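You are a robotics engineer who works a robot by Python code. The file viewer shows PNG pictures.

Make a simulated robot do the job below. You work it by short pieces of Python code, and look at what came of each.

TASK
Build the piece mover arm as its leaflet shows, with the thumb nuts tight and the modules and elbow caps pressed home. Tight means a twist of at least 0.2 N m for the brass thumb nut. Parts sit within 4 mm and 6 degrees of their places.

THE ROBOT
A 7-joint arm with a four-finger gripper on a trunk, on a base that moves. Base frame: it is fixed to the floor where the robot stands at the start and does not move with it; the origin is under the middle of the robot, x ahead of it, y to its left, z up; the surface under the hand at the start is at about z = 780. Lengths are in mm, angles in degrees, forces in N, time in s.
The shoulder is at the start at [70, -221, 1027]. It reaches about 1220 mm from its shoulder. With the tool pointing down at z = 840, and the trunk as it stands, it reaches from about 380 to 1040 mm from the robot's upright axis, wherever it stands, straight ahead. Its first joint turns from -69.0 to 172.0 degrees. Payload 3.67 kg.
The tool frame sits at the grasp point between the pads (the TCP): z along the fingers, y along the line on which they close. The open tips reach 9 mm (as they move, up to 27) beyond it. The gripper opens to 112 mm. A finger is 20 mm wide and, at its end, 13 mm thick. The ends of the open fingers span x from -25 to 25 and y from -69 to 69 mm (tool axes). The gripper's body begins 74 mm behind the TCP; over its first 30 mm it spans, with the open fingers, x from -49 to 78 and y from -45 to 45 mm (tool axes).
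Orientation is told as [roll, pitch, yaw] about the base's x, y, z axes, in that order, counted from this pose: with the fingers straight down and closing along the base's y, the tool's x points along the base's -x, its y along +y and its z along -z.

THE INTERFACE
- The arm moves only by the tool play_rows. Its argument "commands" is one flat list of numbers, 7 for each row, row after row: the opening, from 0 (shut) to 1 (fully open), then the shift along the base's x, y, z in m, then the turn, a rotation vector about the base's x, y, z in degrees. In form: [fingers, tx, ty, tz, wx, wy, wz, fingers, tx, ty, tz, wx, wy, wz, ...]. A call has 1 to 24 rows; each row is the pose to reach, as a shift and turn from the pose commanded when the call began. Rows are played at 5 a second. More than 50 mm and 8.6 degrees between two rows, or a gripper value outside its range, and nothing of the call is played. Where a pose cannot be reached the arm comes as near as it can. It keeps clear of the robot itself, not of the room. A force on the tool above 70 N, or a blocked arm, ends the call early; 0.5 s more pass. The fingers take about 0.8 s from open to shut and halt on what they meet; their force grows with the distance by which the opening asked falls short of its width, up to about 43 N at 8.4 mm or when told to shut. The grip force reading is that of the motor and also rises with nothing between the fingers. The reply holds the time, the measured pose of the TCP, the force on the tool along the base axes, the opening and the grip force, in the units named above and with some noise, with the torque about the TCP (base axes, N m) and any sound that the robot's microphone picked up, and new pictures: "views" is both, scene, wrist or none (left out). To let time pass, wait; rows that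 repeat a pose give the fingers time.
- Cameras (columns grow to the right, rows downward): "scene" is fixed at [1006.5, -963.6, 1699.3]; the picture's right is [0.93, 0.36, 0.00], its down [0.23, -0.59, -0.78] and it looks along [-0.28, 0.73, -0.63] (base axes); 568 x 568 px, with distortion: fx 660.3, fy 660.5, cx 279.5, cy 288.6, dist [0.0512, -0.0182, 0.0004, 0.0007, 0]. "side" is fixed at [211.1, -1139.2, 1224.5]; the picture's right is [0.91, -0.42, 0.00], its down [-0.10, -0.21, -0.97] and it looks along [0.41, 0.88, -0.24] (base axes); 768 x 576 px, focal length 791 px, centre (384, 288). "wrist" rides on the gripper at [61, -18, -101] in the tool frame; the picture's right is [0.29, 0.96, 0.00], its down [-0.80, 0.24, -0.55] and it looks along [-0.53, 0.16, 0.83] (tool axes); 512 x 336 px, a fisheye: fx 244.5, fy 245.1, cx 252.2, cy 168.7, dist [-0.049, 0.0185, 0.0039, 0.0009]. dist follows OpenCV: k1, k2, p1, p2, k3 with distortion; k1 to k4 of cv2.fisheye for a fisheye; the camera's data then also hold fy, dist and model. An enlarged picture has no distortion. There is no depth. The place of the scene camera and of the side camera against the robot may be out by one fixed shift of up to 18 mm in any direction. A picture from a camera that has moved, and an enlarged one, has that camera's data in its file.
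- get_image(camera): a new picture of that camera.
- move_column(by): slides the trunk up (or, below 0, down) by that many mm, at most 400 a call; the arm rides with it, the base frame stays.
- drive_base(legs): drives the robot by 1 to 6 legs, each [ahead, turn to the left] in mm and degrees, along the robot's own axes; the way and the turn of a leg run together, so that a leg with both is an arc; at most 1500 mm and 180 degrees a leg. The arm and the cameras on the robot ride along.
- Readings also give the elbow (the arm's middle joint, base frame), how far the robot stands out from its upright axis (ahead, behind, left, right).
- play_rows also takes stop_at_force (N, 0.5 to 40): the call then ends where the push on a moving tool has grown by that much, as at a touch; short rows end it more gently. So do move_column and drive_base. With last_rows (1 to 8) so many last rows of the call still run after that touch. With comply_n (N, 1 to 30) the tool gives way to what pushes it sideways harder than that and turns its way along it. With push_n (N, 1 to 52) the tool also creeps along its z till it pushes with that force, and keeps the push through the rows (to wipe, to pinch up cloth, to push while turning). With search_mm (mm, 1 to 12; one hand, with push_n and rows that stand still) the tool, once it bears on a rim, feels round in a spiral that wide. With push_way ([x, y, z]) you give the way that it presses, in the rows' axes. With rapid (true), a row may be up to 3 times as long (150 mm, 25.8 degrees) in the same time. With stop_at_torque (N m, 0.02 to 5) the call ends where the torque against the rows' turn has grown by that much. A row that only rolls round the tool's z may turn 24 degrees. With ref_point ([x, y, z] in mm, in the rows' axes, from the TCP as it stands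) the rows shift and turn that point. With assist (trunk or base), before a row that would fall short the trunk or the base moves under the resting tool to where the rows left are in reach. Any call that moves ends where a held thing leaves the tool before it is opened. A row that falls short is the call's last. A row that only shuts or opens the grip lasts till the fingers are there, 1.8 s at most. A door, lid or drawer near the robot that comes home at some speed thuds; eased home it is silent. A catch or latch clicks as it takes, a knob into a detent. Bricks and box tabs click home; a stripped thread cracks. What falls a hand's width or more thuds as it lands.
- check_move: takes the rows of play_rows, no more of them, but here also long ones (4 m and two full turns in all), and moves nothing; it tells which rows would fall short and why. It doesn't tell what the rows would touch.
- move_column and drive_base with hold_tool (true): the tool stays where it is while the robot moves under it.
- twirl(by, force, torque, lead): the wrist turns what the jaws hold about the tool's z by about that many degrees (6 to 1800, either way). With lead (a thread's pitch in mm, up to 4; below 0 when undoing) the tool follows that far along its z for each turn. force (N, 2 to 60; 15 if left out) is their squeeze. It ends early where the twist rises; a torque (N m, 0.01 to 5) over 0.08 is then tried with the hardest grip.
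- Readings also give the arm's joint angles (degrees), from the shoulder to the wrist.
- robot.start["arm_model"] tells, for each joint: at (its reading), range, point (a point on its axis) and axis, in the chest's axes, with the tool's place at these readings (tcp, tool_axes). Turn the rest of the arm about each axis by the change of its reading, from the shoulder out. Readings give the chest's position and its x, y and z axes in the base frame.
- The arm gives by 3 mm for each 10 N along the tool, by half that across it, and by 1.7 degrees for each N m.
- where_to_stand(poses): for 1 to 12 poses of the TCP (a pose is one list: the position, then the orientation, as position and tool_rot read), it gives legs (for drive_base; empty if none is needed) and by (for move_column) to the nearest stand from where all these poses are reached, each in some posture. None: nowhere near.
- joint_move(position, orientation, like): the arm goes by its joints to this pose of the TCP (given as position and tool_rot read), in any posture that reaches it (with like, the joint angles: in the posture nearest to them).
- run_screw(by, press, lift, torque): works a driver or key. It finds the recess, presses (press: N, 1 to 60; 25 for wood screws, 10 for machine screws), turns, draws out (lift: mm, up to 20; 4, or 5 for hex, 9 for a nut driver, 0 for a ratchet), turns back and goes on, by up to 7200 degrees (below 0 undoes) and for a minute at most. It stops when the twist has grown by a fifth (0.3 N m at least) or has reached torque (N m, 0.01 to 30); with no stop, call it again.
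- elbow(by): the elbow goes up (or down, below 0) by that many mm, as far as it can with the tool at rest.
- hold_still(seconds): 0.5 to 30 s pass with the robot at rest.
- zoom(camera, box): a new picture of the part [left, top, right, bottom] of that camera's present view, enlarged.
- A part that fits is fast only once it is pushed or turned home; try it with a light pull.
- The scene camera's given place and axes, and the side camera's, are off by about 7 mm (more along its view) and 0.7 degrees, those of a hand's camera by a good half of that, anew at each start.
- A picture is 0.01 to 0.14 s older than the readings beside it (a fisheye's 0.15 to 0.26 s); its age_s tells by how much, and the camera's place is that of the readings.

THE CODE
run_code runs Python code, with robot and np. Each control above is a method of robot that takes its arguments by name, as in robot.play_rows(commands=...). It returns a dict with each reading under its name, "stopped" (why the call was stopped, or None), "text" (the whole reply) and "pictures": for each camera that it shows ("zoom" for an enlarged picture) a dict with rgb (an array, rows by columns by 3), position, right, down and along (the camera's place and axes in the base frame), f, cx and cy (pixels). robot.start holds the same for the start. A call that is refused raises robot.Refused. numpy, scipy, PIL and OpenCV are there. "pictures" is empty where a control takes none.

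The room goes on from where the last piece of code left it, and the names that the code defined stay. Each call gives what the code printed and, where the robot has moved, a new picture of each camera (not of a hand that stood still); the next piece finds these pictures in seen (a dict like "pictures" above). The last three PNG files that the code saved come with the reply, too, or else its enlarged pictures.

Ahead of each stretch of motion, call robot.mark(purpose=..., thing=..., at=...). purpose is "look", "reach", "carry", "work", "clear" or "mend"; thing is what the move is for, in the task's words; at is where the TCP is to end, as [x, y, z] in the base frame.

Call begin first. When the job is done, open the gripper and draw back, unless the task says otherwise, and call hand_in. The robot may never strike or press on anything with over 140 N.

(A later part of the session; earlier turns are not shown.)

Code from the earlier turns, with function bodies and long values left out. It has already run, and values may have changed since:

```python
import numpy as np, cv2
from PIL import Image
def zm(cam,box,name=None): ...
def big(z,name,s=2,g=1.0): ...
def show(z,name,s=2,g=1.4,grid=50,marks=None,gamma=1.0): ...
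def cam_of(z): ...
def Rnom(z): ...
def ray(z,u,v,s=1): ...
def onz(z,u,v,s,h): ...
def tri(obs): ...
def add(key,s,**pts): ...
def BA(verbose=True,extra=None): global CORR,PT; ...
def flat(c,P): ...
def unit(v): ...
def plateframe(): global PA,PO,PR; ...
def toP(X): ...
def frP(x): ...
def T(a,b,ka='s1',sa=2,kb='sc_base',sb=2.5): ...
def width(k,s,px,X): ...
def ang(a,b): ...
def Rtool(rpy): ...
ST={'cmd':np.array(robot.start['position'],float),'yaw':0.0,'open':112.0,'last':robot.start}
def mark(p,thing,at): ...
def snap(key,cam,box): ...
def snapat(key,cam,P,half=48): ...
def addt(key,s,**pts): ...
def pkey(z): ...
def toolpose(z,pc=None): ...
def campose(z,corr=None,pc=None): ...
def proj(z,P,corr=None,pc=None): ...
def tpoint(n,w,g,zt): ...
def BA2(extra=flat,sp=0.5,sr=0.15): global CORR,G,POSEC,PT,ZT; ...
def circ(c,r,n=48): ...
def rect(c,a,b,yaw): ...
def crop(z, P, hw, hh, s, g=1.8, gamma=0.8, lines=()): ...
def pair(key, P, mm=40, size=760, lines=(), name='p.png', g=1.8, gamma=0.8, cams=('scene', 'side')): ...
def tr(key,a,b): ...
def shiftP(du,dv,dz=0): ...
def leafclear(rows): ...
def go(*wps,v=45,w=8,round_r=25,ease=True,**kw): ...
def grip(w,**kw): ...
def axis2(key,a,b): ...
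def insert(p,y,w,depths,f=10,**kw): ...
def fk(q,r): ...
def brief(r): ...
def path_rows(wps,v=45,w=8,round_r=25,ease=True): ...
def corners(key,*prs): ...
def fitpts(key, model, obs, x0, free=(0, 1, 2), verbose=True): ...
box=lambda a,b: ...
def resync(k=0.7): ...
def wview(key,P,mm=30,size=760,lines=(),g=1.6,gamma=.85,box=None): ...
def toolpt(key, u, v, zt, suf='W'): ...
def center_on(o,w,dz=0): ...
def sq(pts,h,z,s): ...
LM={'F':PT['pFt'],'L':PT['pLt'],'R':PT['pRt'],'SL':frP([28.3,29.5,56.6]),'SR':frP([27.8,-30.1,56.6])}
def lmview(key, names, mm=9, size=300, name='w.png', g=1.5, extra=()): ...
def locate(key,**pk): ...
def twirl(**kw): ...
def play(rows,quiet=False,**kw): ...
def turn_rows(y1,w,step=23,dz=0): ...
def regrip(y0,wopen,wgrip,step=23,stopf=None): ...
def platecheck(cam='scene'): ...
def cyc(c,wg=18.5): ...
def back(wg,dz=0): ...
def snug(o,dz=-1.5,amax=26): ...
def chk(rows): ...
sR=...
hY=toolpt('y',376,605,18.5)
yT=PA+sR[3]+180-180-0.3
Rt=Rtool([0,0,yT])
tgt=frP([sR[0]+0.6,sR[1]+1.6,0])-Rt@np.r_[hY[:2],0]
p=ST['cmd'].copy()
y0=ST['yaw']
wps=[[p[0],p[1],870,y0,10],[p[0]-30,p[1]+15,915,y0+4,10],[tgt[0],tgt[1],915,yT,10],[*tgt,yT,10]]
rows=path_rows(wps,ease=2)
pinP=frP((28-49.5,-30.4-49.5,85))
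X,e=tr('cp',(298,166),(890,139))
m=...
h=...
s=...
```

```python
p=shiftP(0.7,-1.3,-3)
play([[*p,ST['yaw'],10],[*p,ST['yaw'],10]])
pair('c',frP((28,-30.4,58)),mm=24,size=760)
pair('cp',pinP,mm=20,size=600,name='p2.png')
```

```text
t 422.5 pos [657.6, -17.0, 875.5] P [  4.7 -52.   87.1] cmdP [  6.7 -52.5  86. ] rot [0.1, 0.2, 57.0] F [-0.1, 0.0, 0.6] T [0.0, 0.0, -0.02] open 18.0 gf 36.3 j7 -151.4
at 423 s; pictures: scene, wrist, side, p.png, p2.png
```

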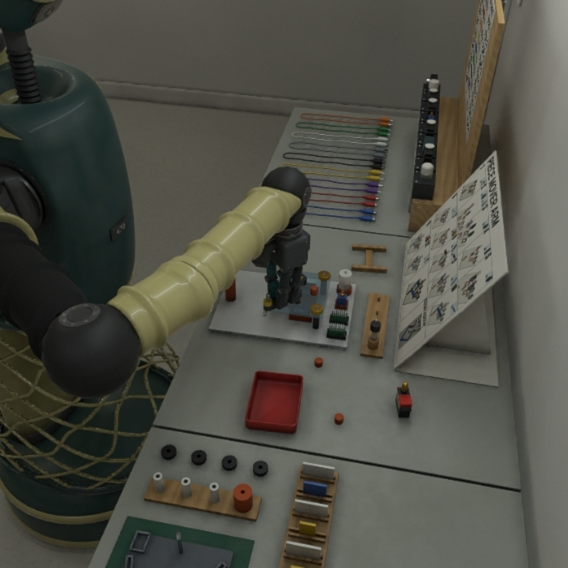

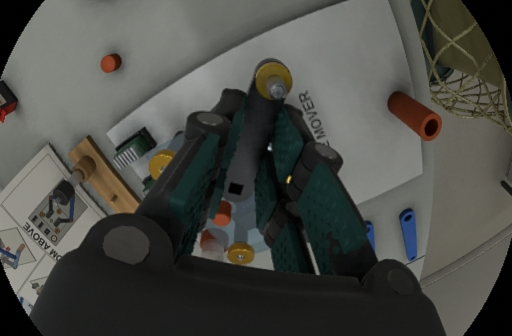

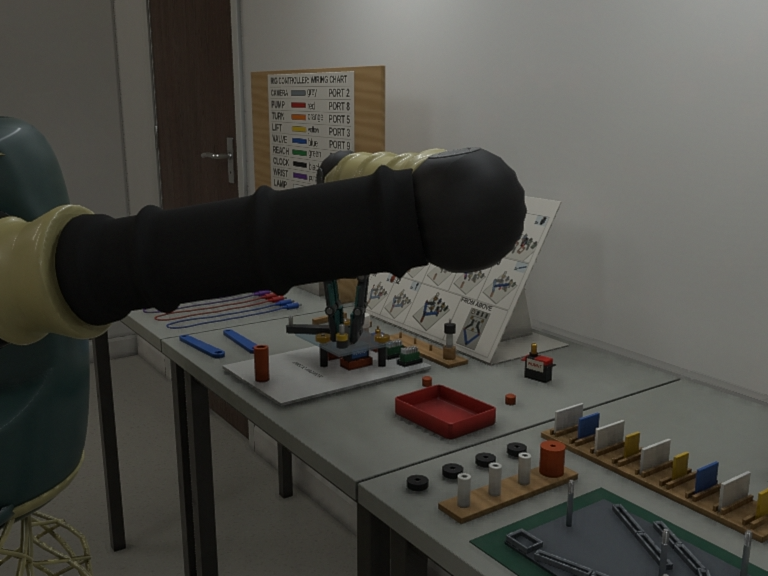

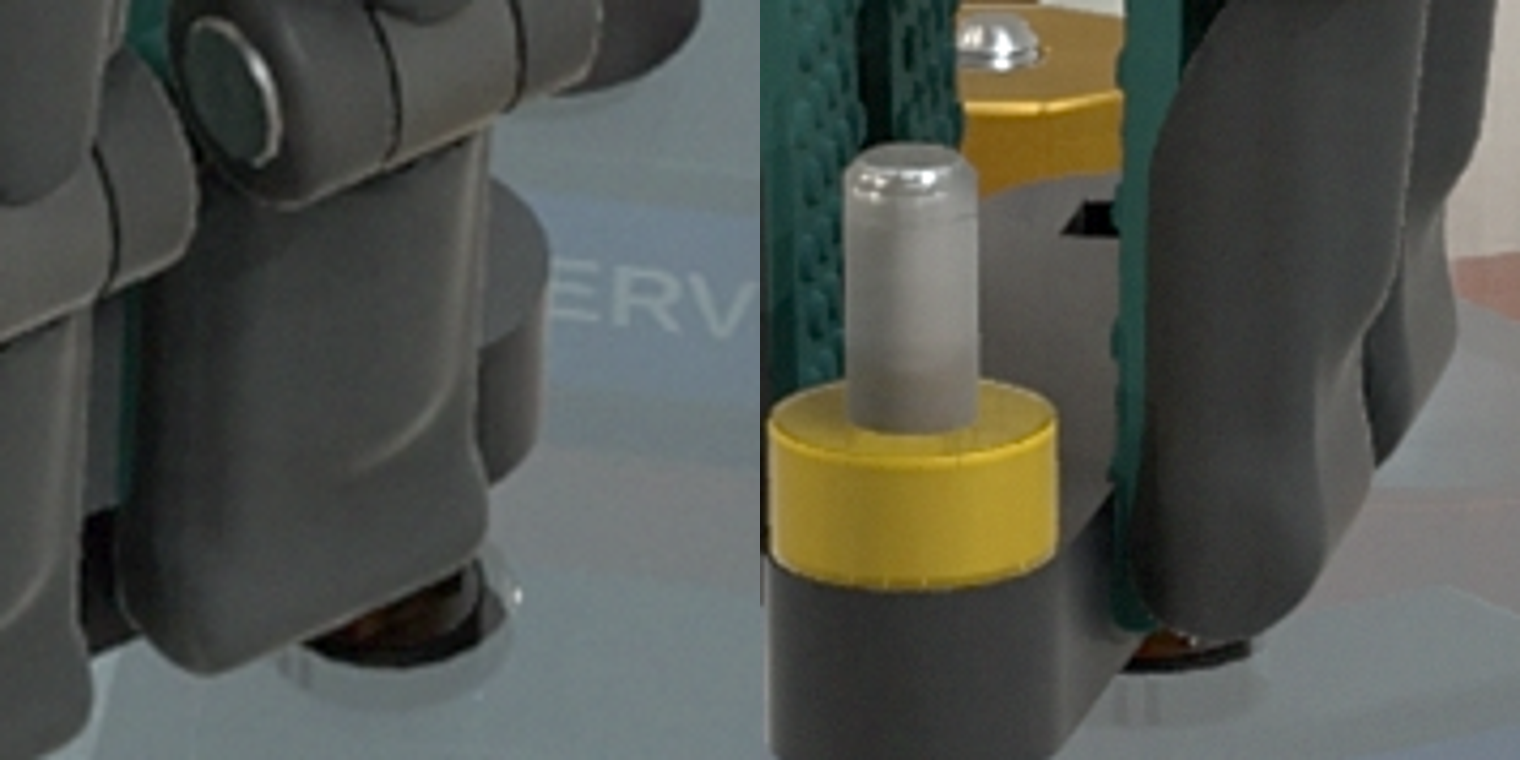

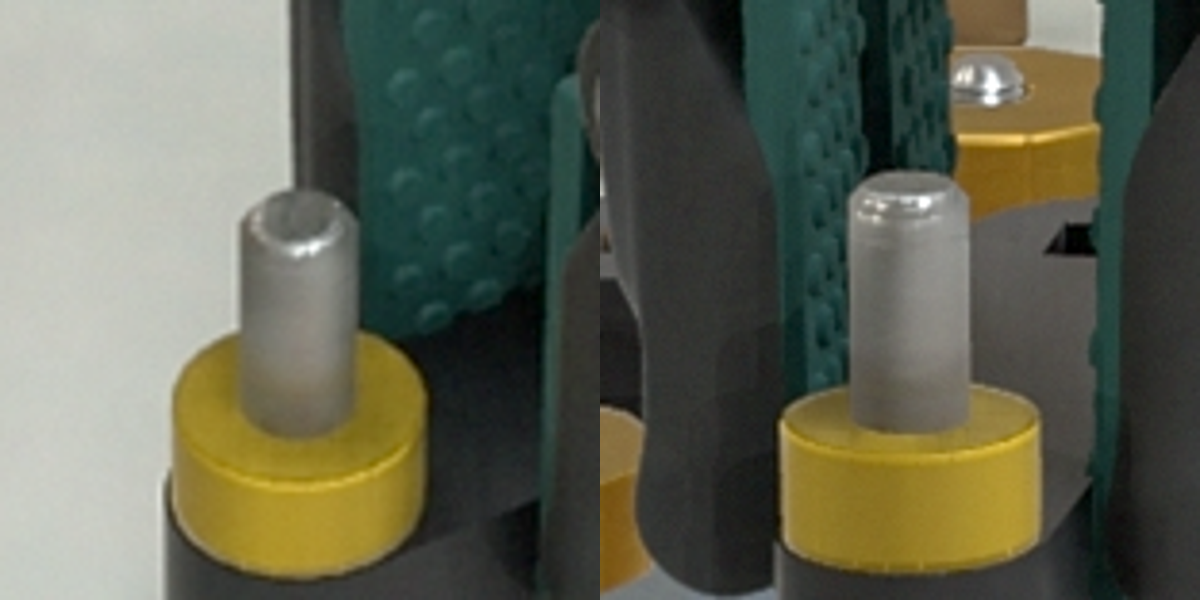

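```python
X,e=tr('cp',(299,213),(910,182)); print(toP(X).round(2),e)
m[4]=(-70,0,24.6)
h=fitpts('c',m,[('R',3,1059,235),('R',2,1085,201),('cpL',4,299,213),('cpR',4,910,182),('L',(5,6),550,264)],[28,-30,70,45],free=(0,1,2,3))
print(h-sR)
if np.hypot(*(h-sR)[:2])<0.7:
    p=shiftP(*(0.6*(sR-h)[:2]),0)
    r=insert(p,ST['yaw'],10,[2,5,9,13,15.5,17.5,19],f=7)
    print(r['stopped'])
    pair('c',frP((28,-30.4,52)),mm=30,size=760)
```

```text
[-21.35 -81.    93.42] 0.16
fit [ 27.58 -30.95  68.66  45.61] res [ 0.3 -0.  -0.7 -3.3 -0.1  2.6 -1.4  1.4  0.9]
[-0.43083176 -0.51697814 26.99923393  0.12228391]
t 424.6 pos [659.5, -17.2, 860.4] P [  6.5 -52.5  72. ] cmdP [  6.9 -52.2  72. ] rot [0.2, -0.4, 57.0] F [-0.6, 0.2, 0.0] T [0.05, -0.02, 0.03] open 18.0 gf 35.9 j7 -151.3
    ["stopped in row 7: the force on the tool changed by as much as was asked; the commanded pose now lies on the row's line, as far along as the tool got"]
stopped in row 7: the force on the tool changed by as much as was asked; the commanded pose now lies on the row's line, as far along as the tool got
at 425 s; pictures: scene, wrist, side, p.png
```

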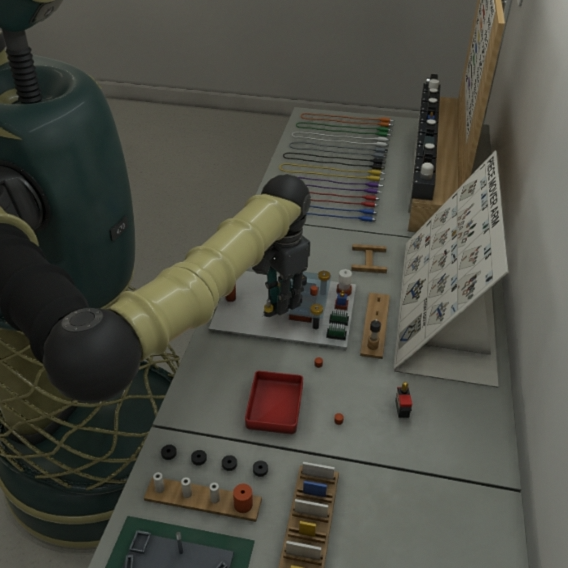

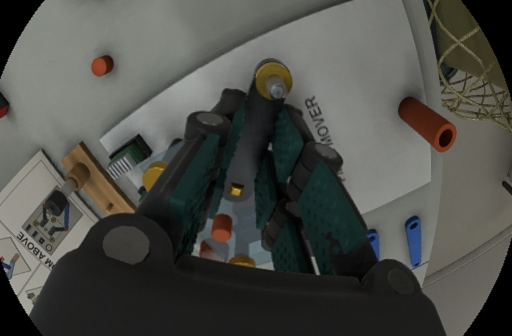

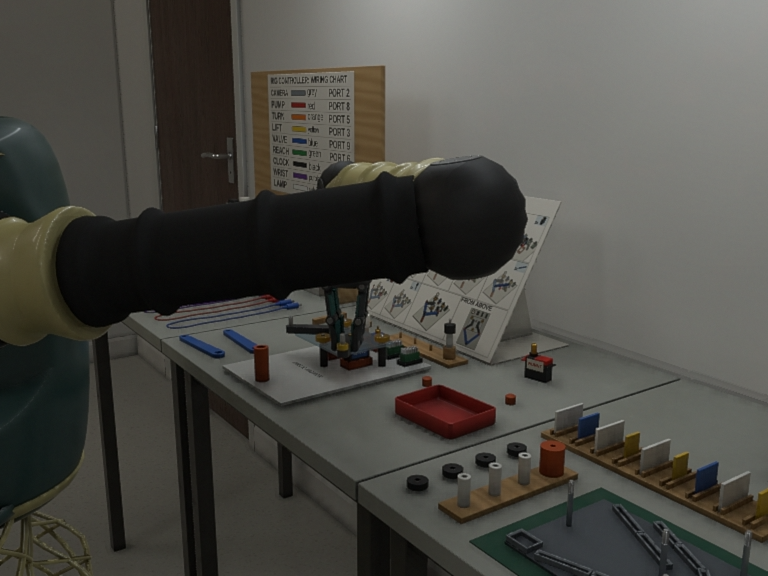

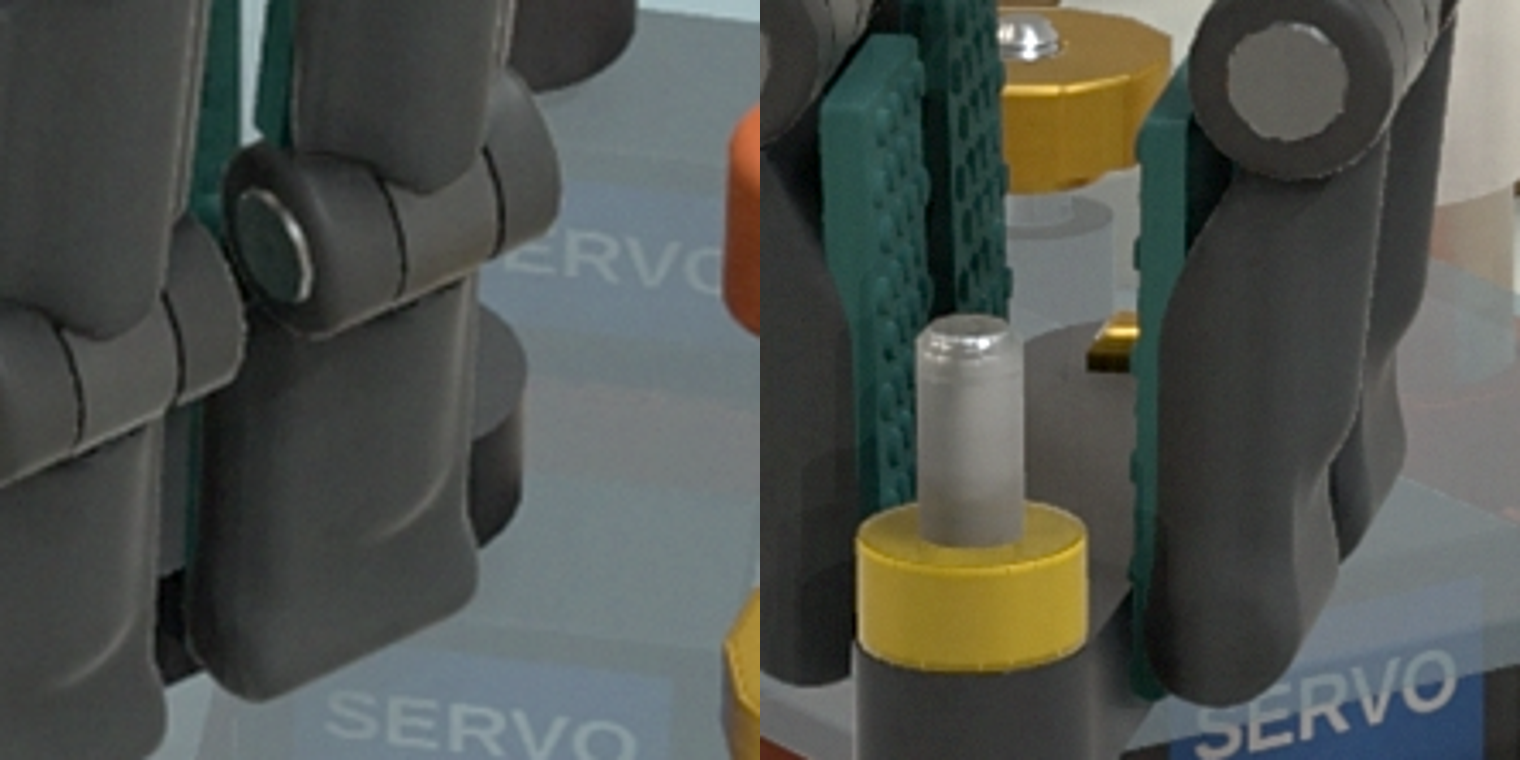

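```python
p=ST['cmd']+[0,0,0.0]
mark('clear','yellow-collared crank',[p[0],p[1],905])
play([[*p,ST['yaw'],25]])
print(PT['l1b'],PT['l1s'],PT['l2b'],PT['l2s'])
b,s=PT['l1b'][:2],PT['l1s'][:2]; d=unit(s-b); yL=np.degrees(np.arctan2(d[1],d[0]))-180
gL=np.r_[(b+s)/2+[0.8,2.0],808.5]; print(gL,yL)
y0=ST['yaw']
mark('reach','first blue link',gL+[0,0,40])
wps=[[p[0],p[1],905,y0,25],[p[0]-10,p[1]+10,930,y0-8,28],[gL[0]+15,gL[1]-20,925,yL+20,42],[gL[0],gL[1],880,yL,42],[gL[0],gL[1],845,yL,42]]
rows=path_rows(wps,ease=2); print(len(rows)); chk(rows[:24])
r=go(*wps)
wview('l',np.r_[gL[:2],787],mm=85,size=1000,box=[170,10,340,200]).save('w.png')
```

```text
t 425.2 pos [659.6, -17.4, 860.2] P [  6.6 -52.8  71.8] cmdP [  6.9 -52.2  72. ] rot [-0.4, 0.0, 56.9] F [0.0, 0.0, -0.4] T [0.0, 0.0, -0.01] open 25.3 gf 0.0 j7 -151.2
    ['mean force: [-0.22, -0.01, 0.01]']
[497.06884333 176.91659829 787.25860673] [461.46966224 296.79445088 787.10490711] [562.24560896 174.16246331 787.17385738] [543.31420142 297.86905755 787.15539557]
[480.06925278 238.85552458 808.5       ] -73.46057501277473
23
every row is in reach
t 429.7 pos [480.0, 238.2, 846.4] P [-119.1  233.2   58. ] cmdP [-118.9  233.9   56.6] rot [-0.1, -0.3, -73.1] F [-0.4, -0.6, -0.4] T [-0.01, 0.02, 0.02] open 41.2 gf 0.1 j7 4.8
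at 430 s; pictures: scene, wrist, side, w.png
```

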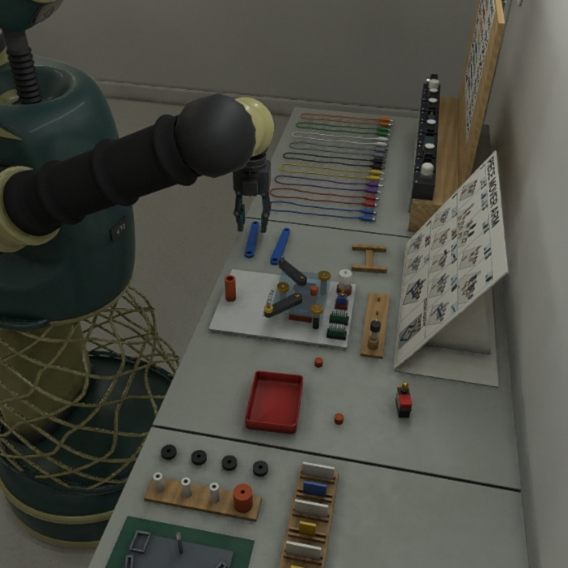

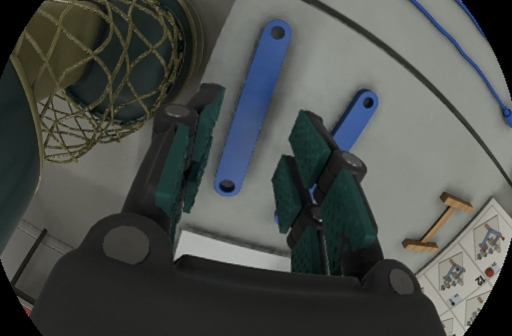

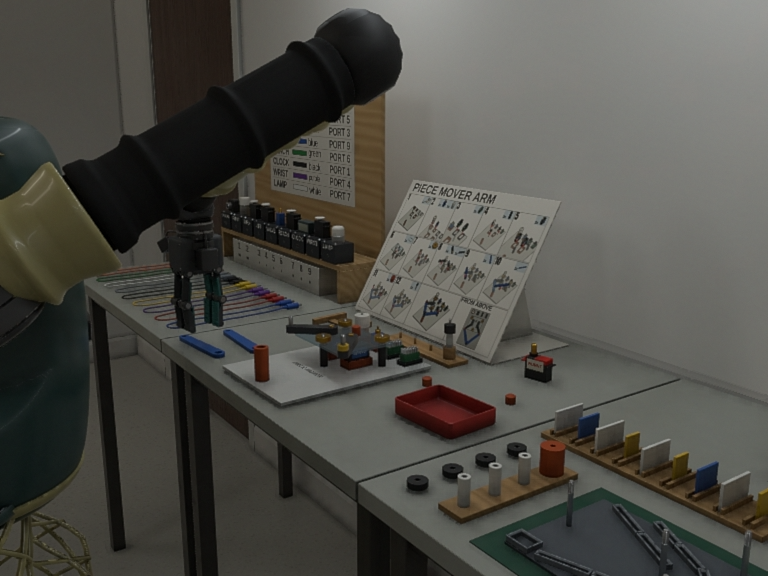

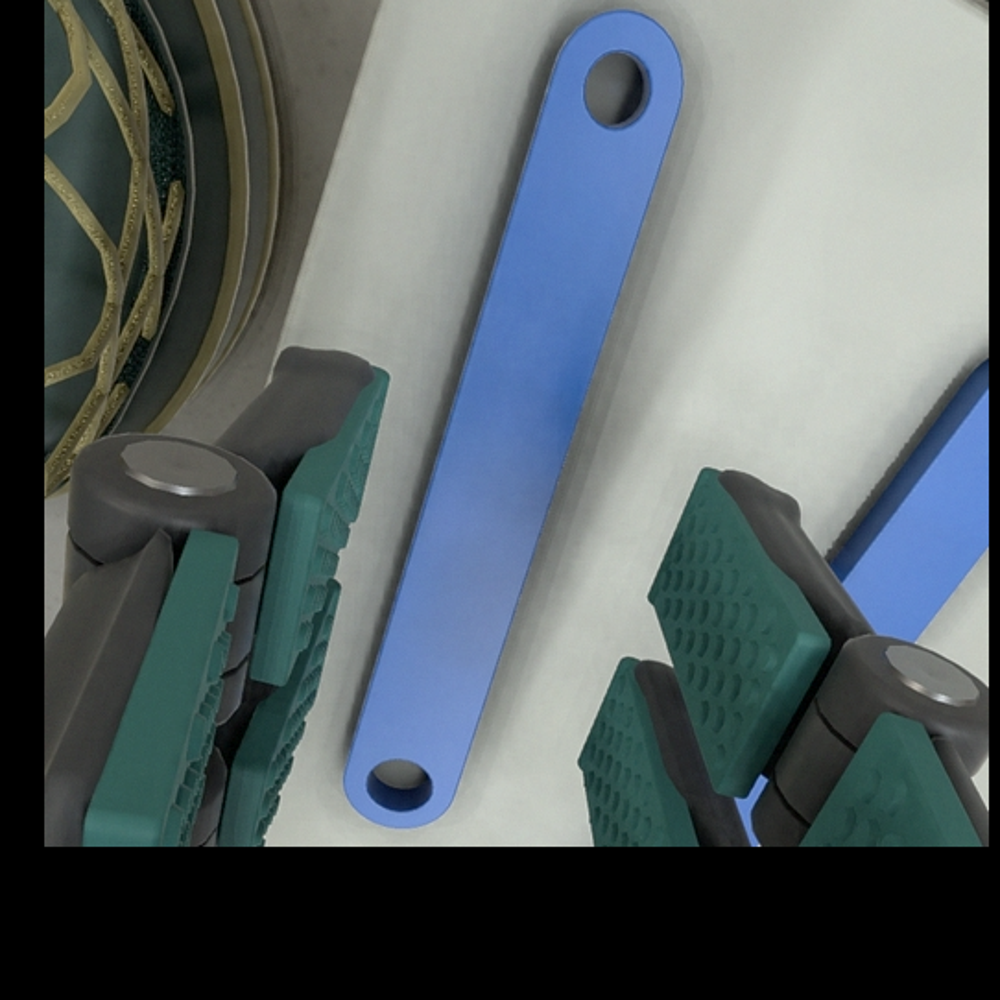

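```python
for zt in (57,59):
    a=toolpt('l',399,785,zt); b=toolpt('l',617,89,zt); print(a.round(1),b.round(1),np.linalg.norm((a-b)[:2]).round(1),np.degrees(np.arctan2(*(b-a)[1::-1])).round(1))
pair('pl',frP((-21,79.5,60)),mm=20,size=600,name='a.png')
pair('pr',frP((-21,-80,66)),mm=20,size=600,name='b.png')
pair('tb',frP((-118,0,48)),mm=20,size=600,name='c.png')
im=Image.new('RGB',(1200,1800))
for i,n in enumerate('abc'): im.paste(Image.open(n+'.png'),(0,600*i))
im.save('p.png')
z=zm('side',[365,255,525,365]); show(z,'l1.png',s=2,g=1.6)
z=zm('scene',[395,190,505,365]); show(z,'l2.png',s=2.5,g=1.5)
```

```text
[-61.4  -2.1  57. ] [61.9 -1.4 57. ] 123.4 0.3
[-63.  -2.  59.] [62.  -1.2 59. ] 125.0 0.3
at 430 s; pictures: p.png, l1.png, l2.png
```

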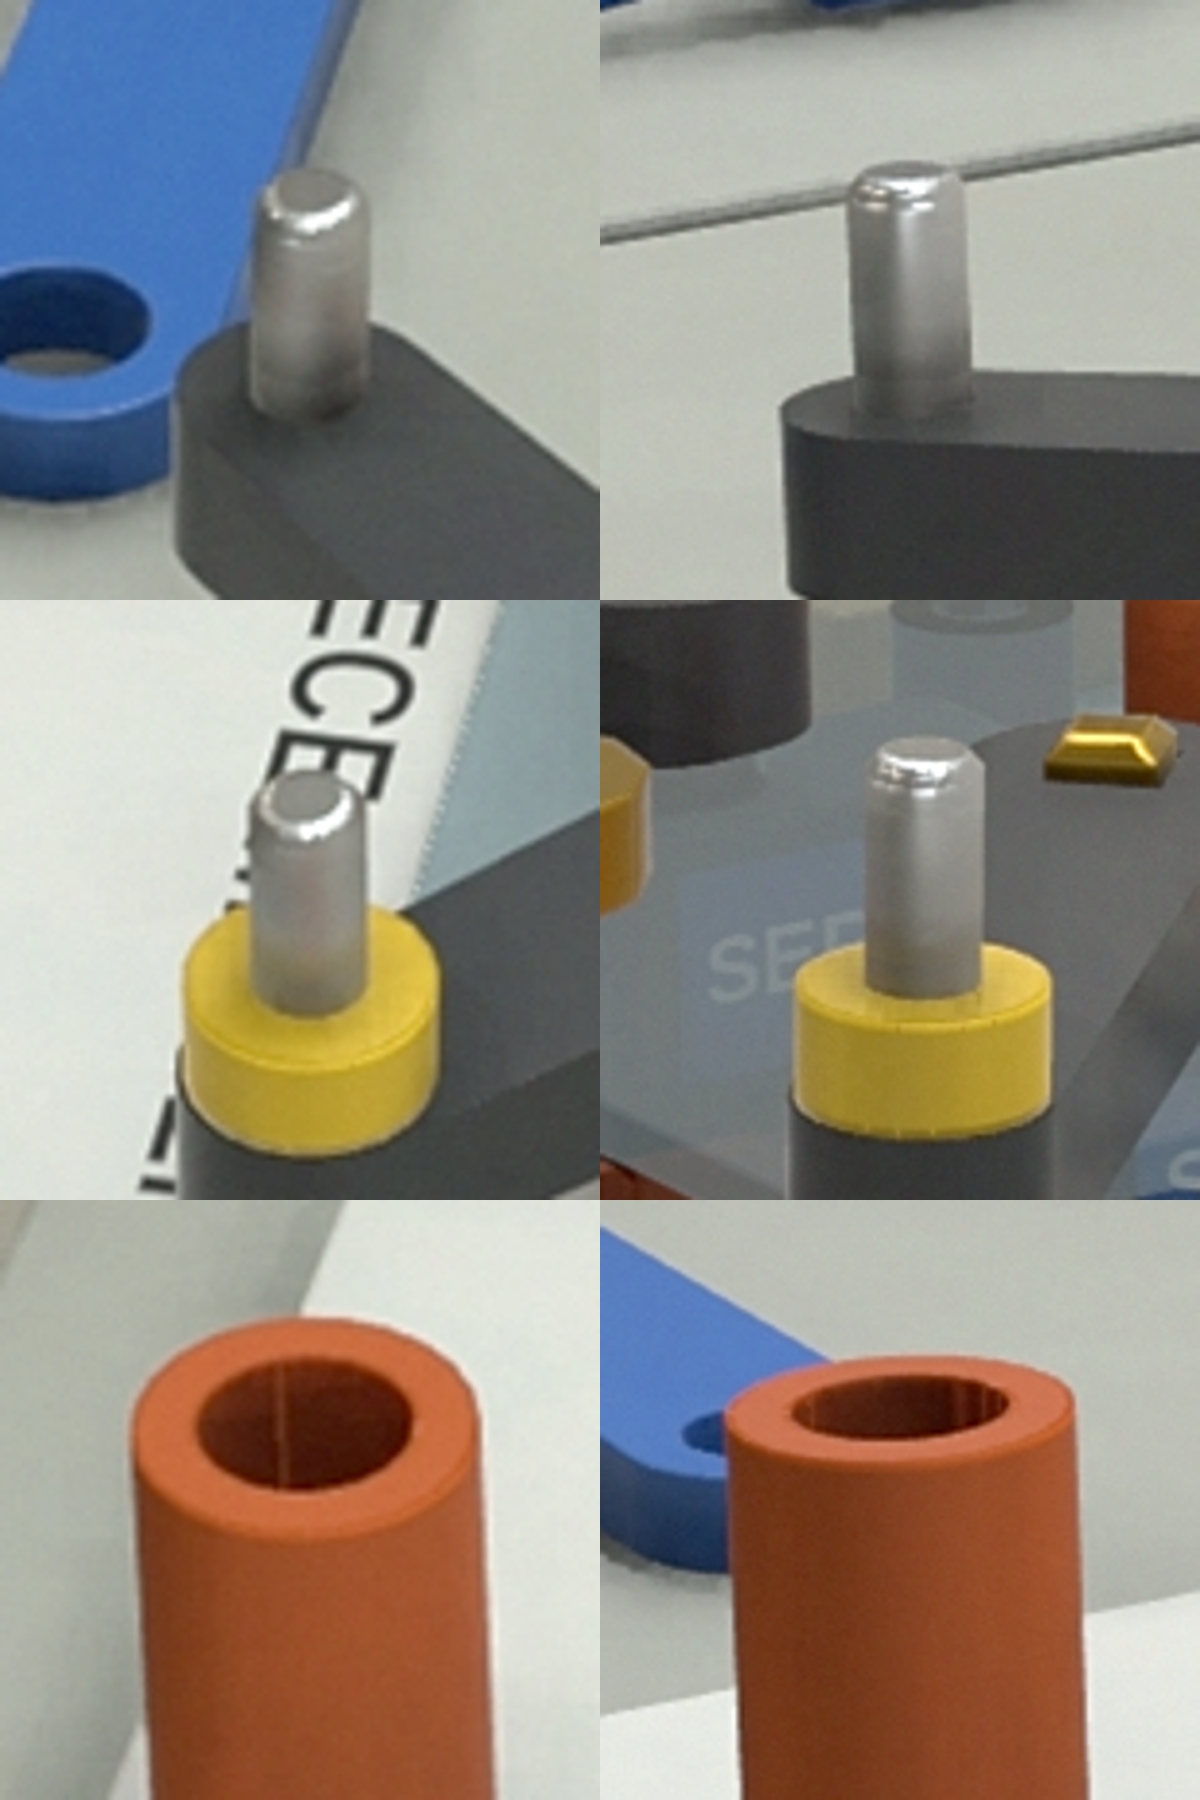

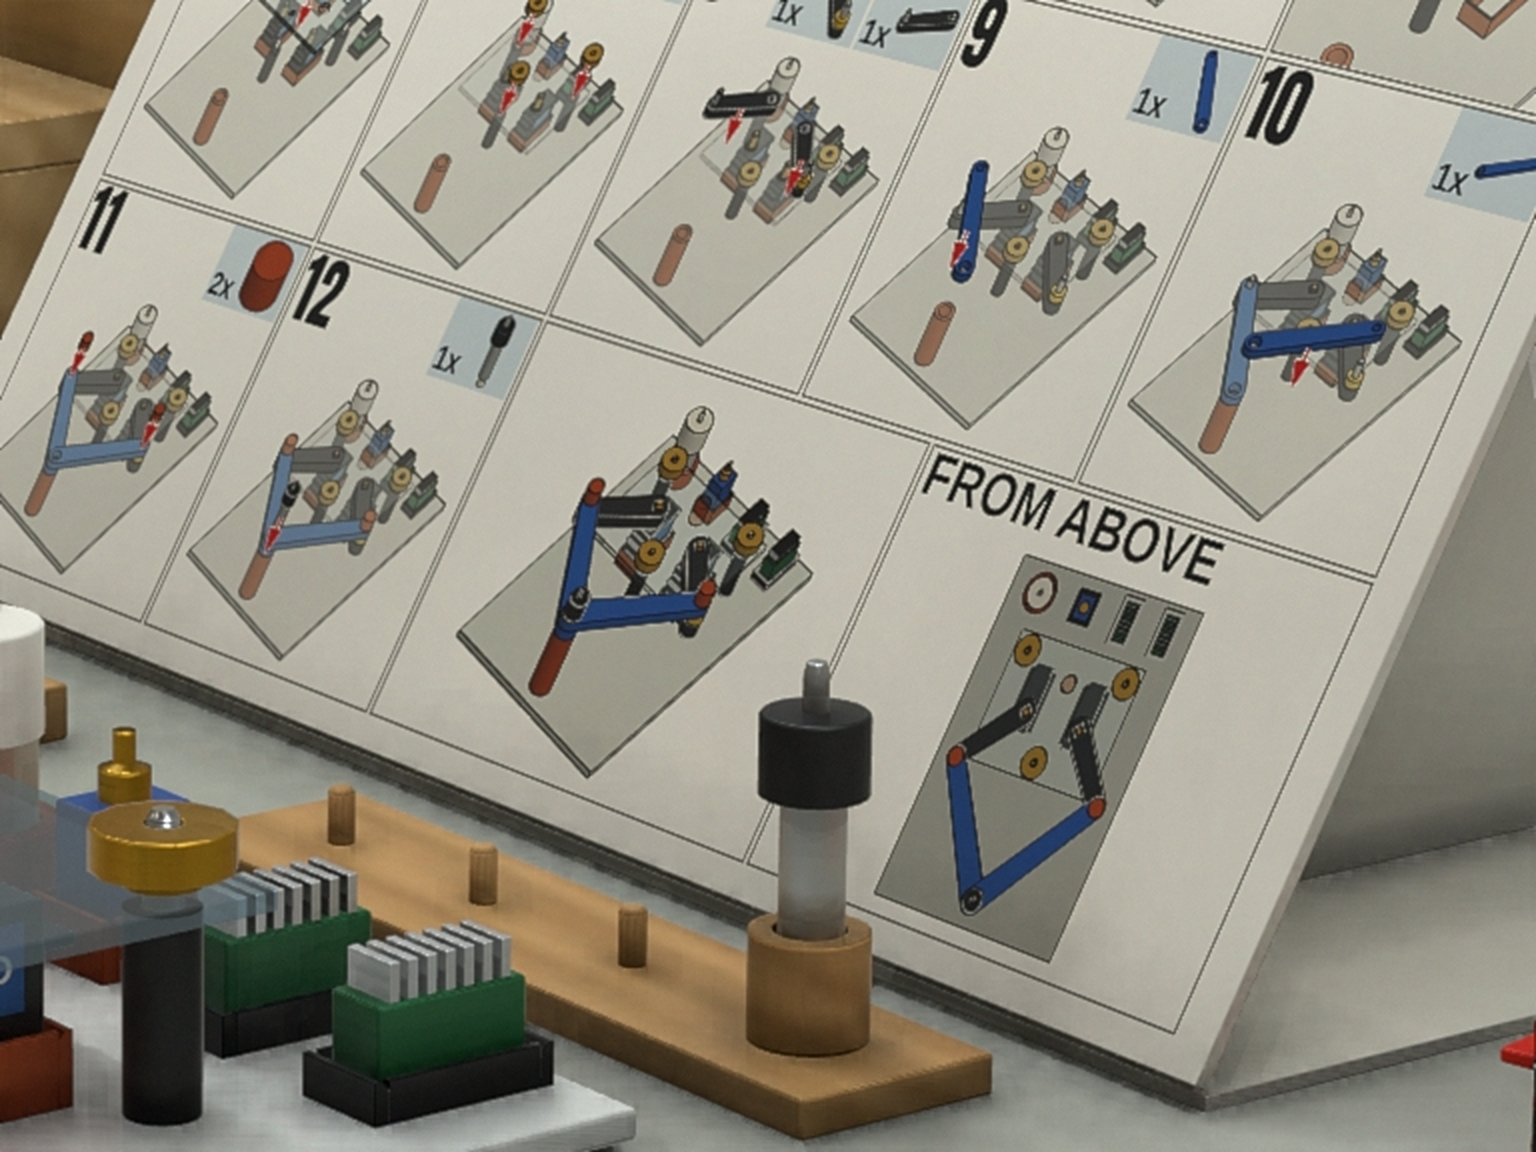

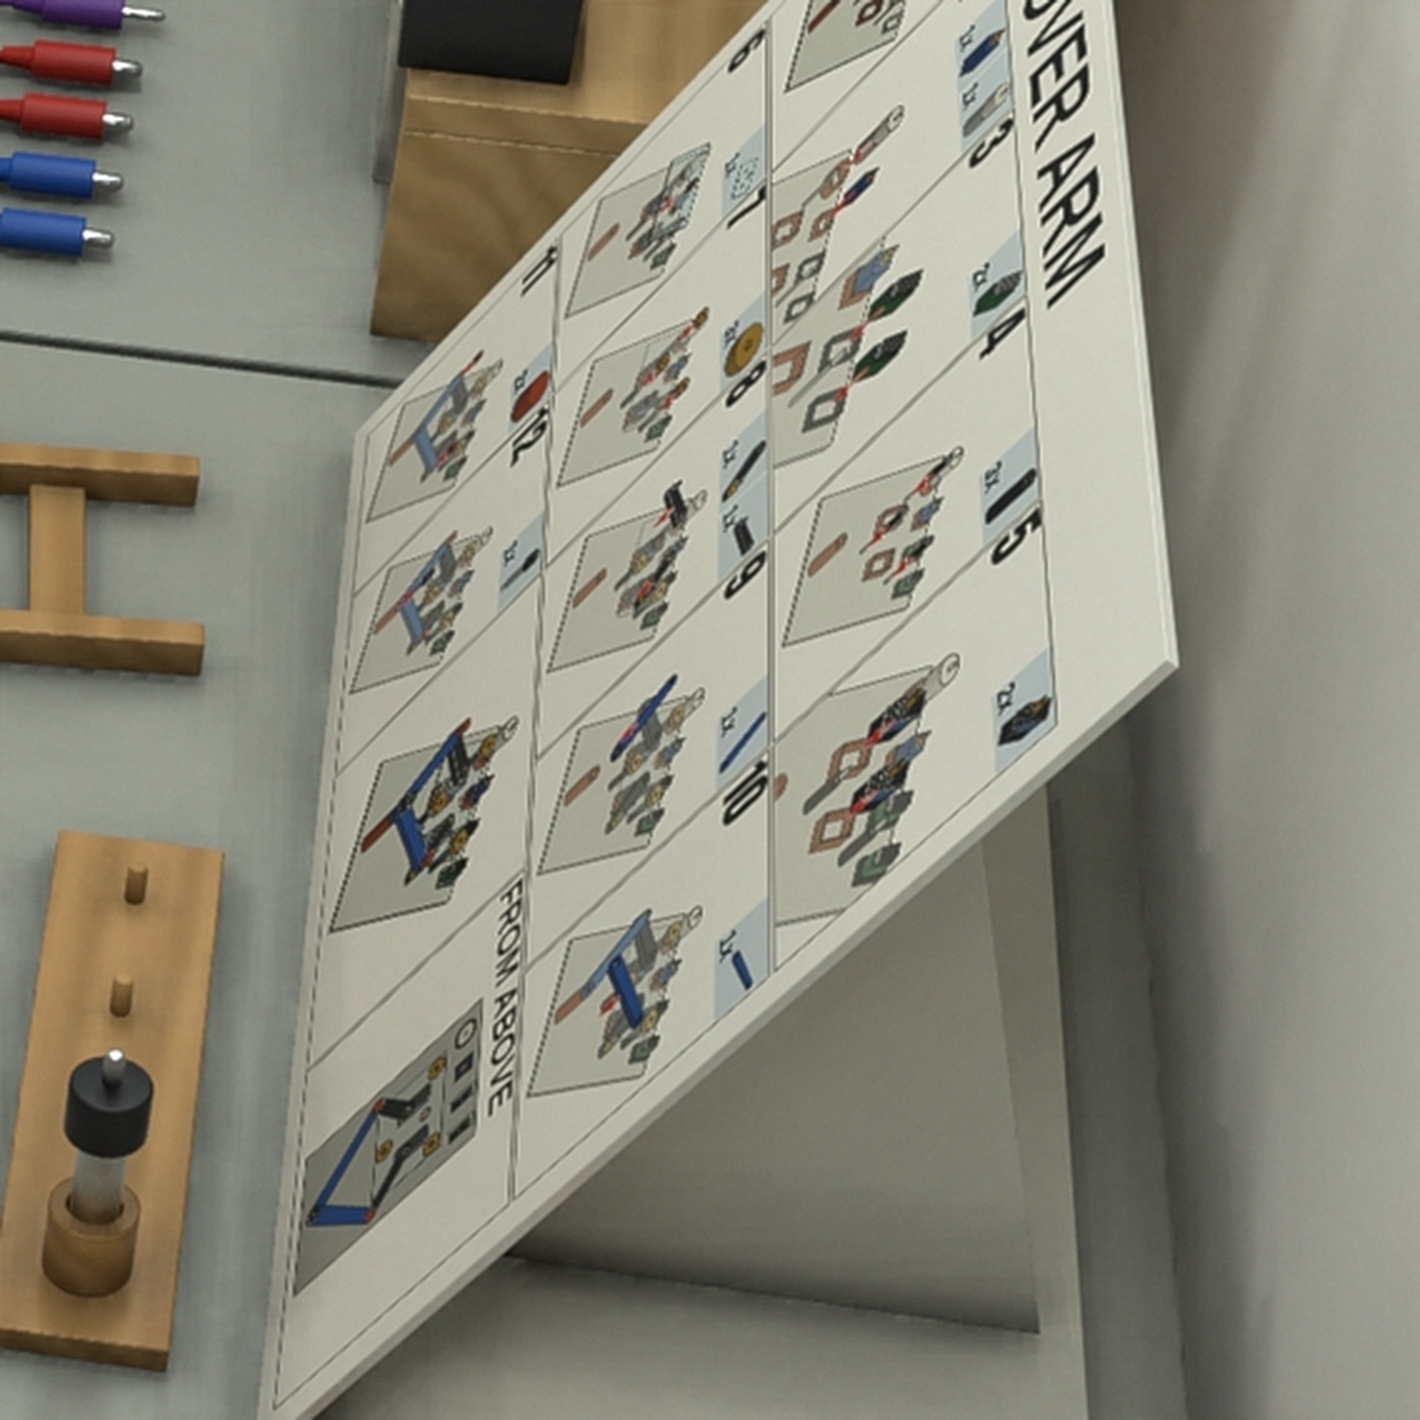

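```python
for k,a,b in [('pl',(312,188),(905,170)),('pr',(307,194),(924,149)),('tb',(305,224),(900,207))]:
    X,e=tr(k,a,b); LM[k]=X; print(k,toP(X).round(2),round(e,2))
print(np.linalg.norm((LM['pl']-LM['tb'])[:2]),np.linalg.norm((LM['pr']-LM['tb'])[:2]))
yv=np.array([-np.sin(np.radians(yL)),np.cos(np.radians(yL)),0])
g=np.r_[ST['cmd'][:2],808.0]-1.3*yv
mark('reach','first blue link',g)
r=go([g[0],g[1],828,yL-.3,37],[*g,yL-.3,34],v=30)
pair('y',np.r_[gL[:2],795],mm=50,size=760)
```

```text
pl [-20.29  79.81  68.76] 0.22
pr [-20.06 -81.74  76.85] 0.12
tb [-117.56    0.42   54.15] 0.08
125.55745706951312 127.4966833745902
t 431.0 pos [478.3, 238.7, 808.1] P [-120.6  234.1   19.7] cmdP [-120.2  233.8   19.6] rot [-0.1, 0.2, -73.1] F [-0.1, -0.8, -0.3] T [0.0, 0.06, 0.04] open 34.2 gf 0.0 j7 6.7
at 431 s; pictures: scene, wrist, side, p.png
```

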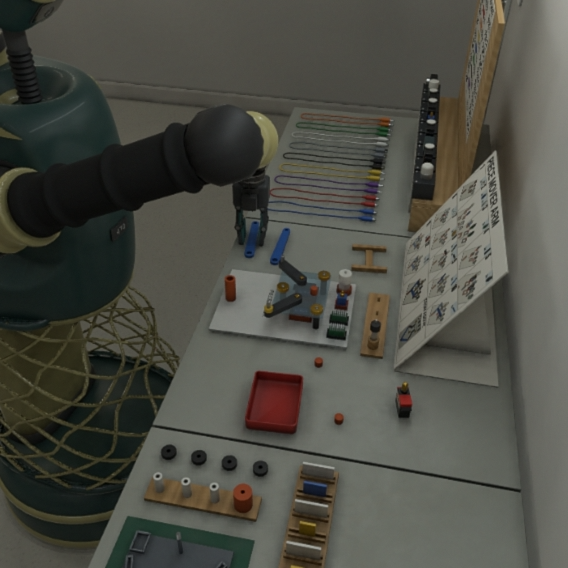

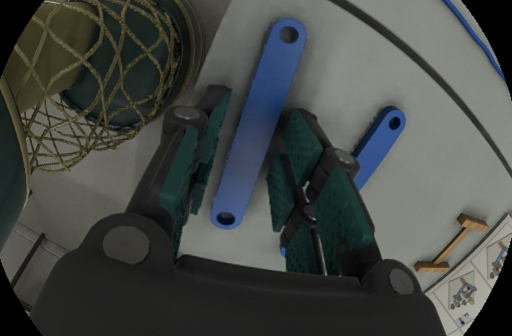

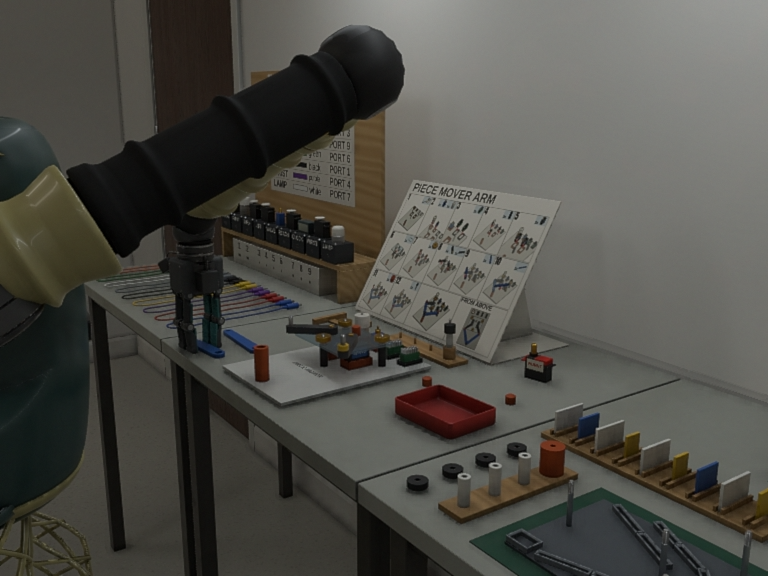

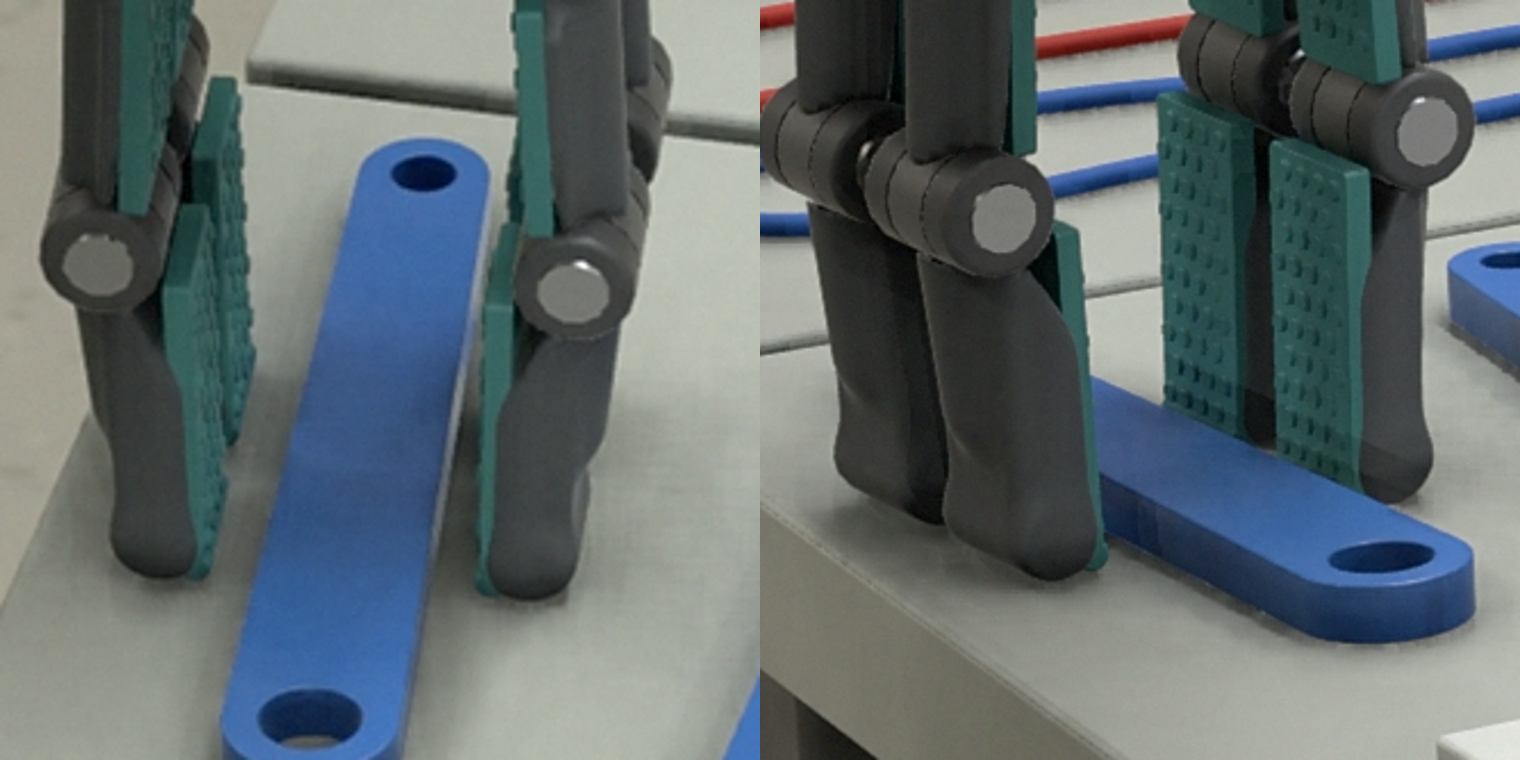

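```python
r=grip(11)
wview('l',np.r_[gL[:2],787],mm=90,size=1100,box=[170,5,340,240]).save('w.png')
```

```text
t 431.6 pos [478.3, 238.7, 808.1] P [-120.6  234.1   19.7] cmdP [-120.2  233.8   19.6] rot [-0.1, 0.2, -73.1] F [0.7, -0.4, 0.1] T [0.04, 0.0, -0.01] open 20.8 gf 38.0 j7 6.7
    ['mean force: [0.23, -0.22, 0.08]']
at 432 s; pictures: scene, wrist, side, w.png
```

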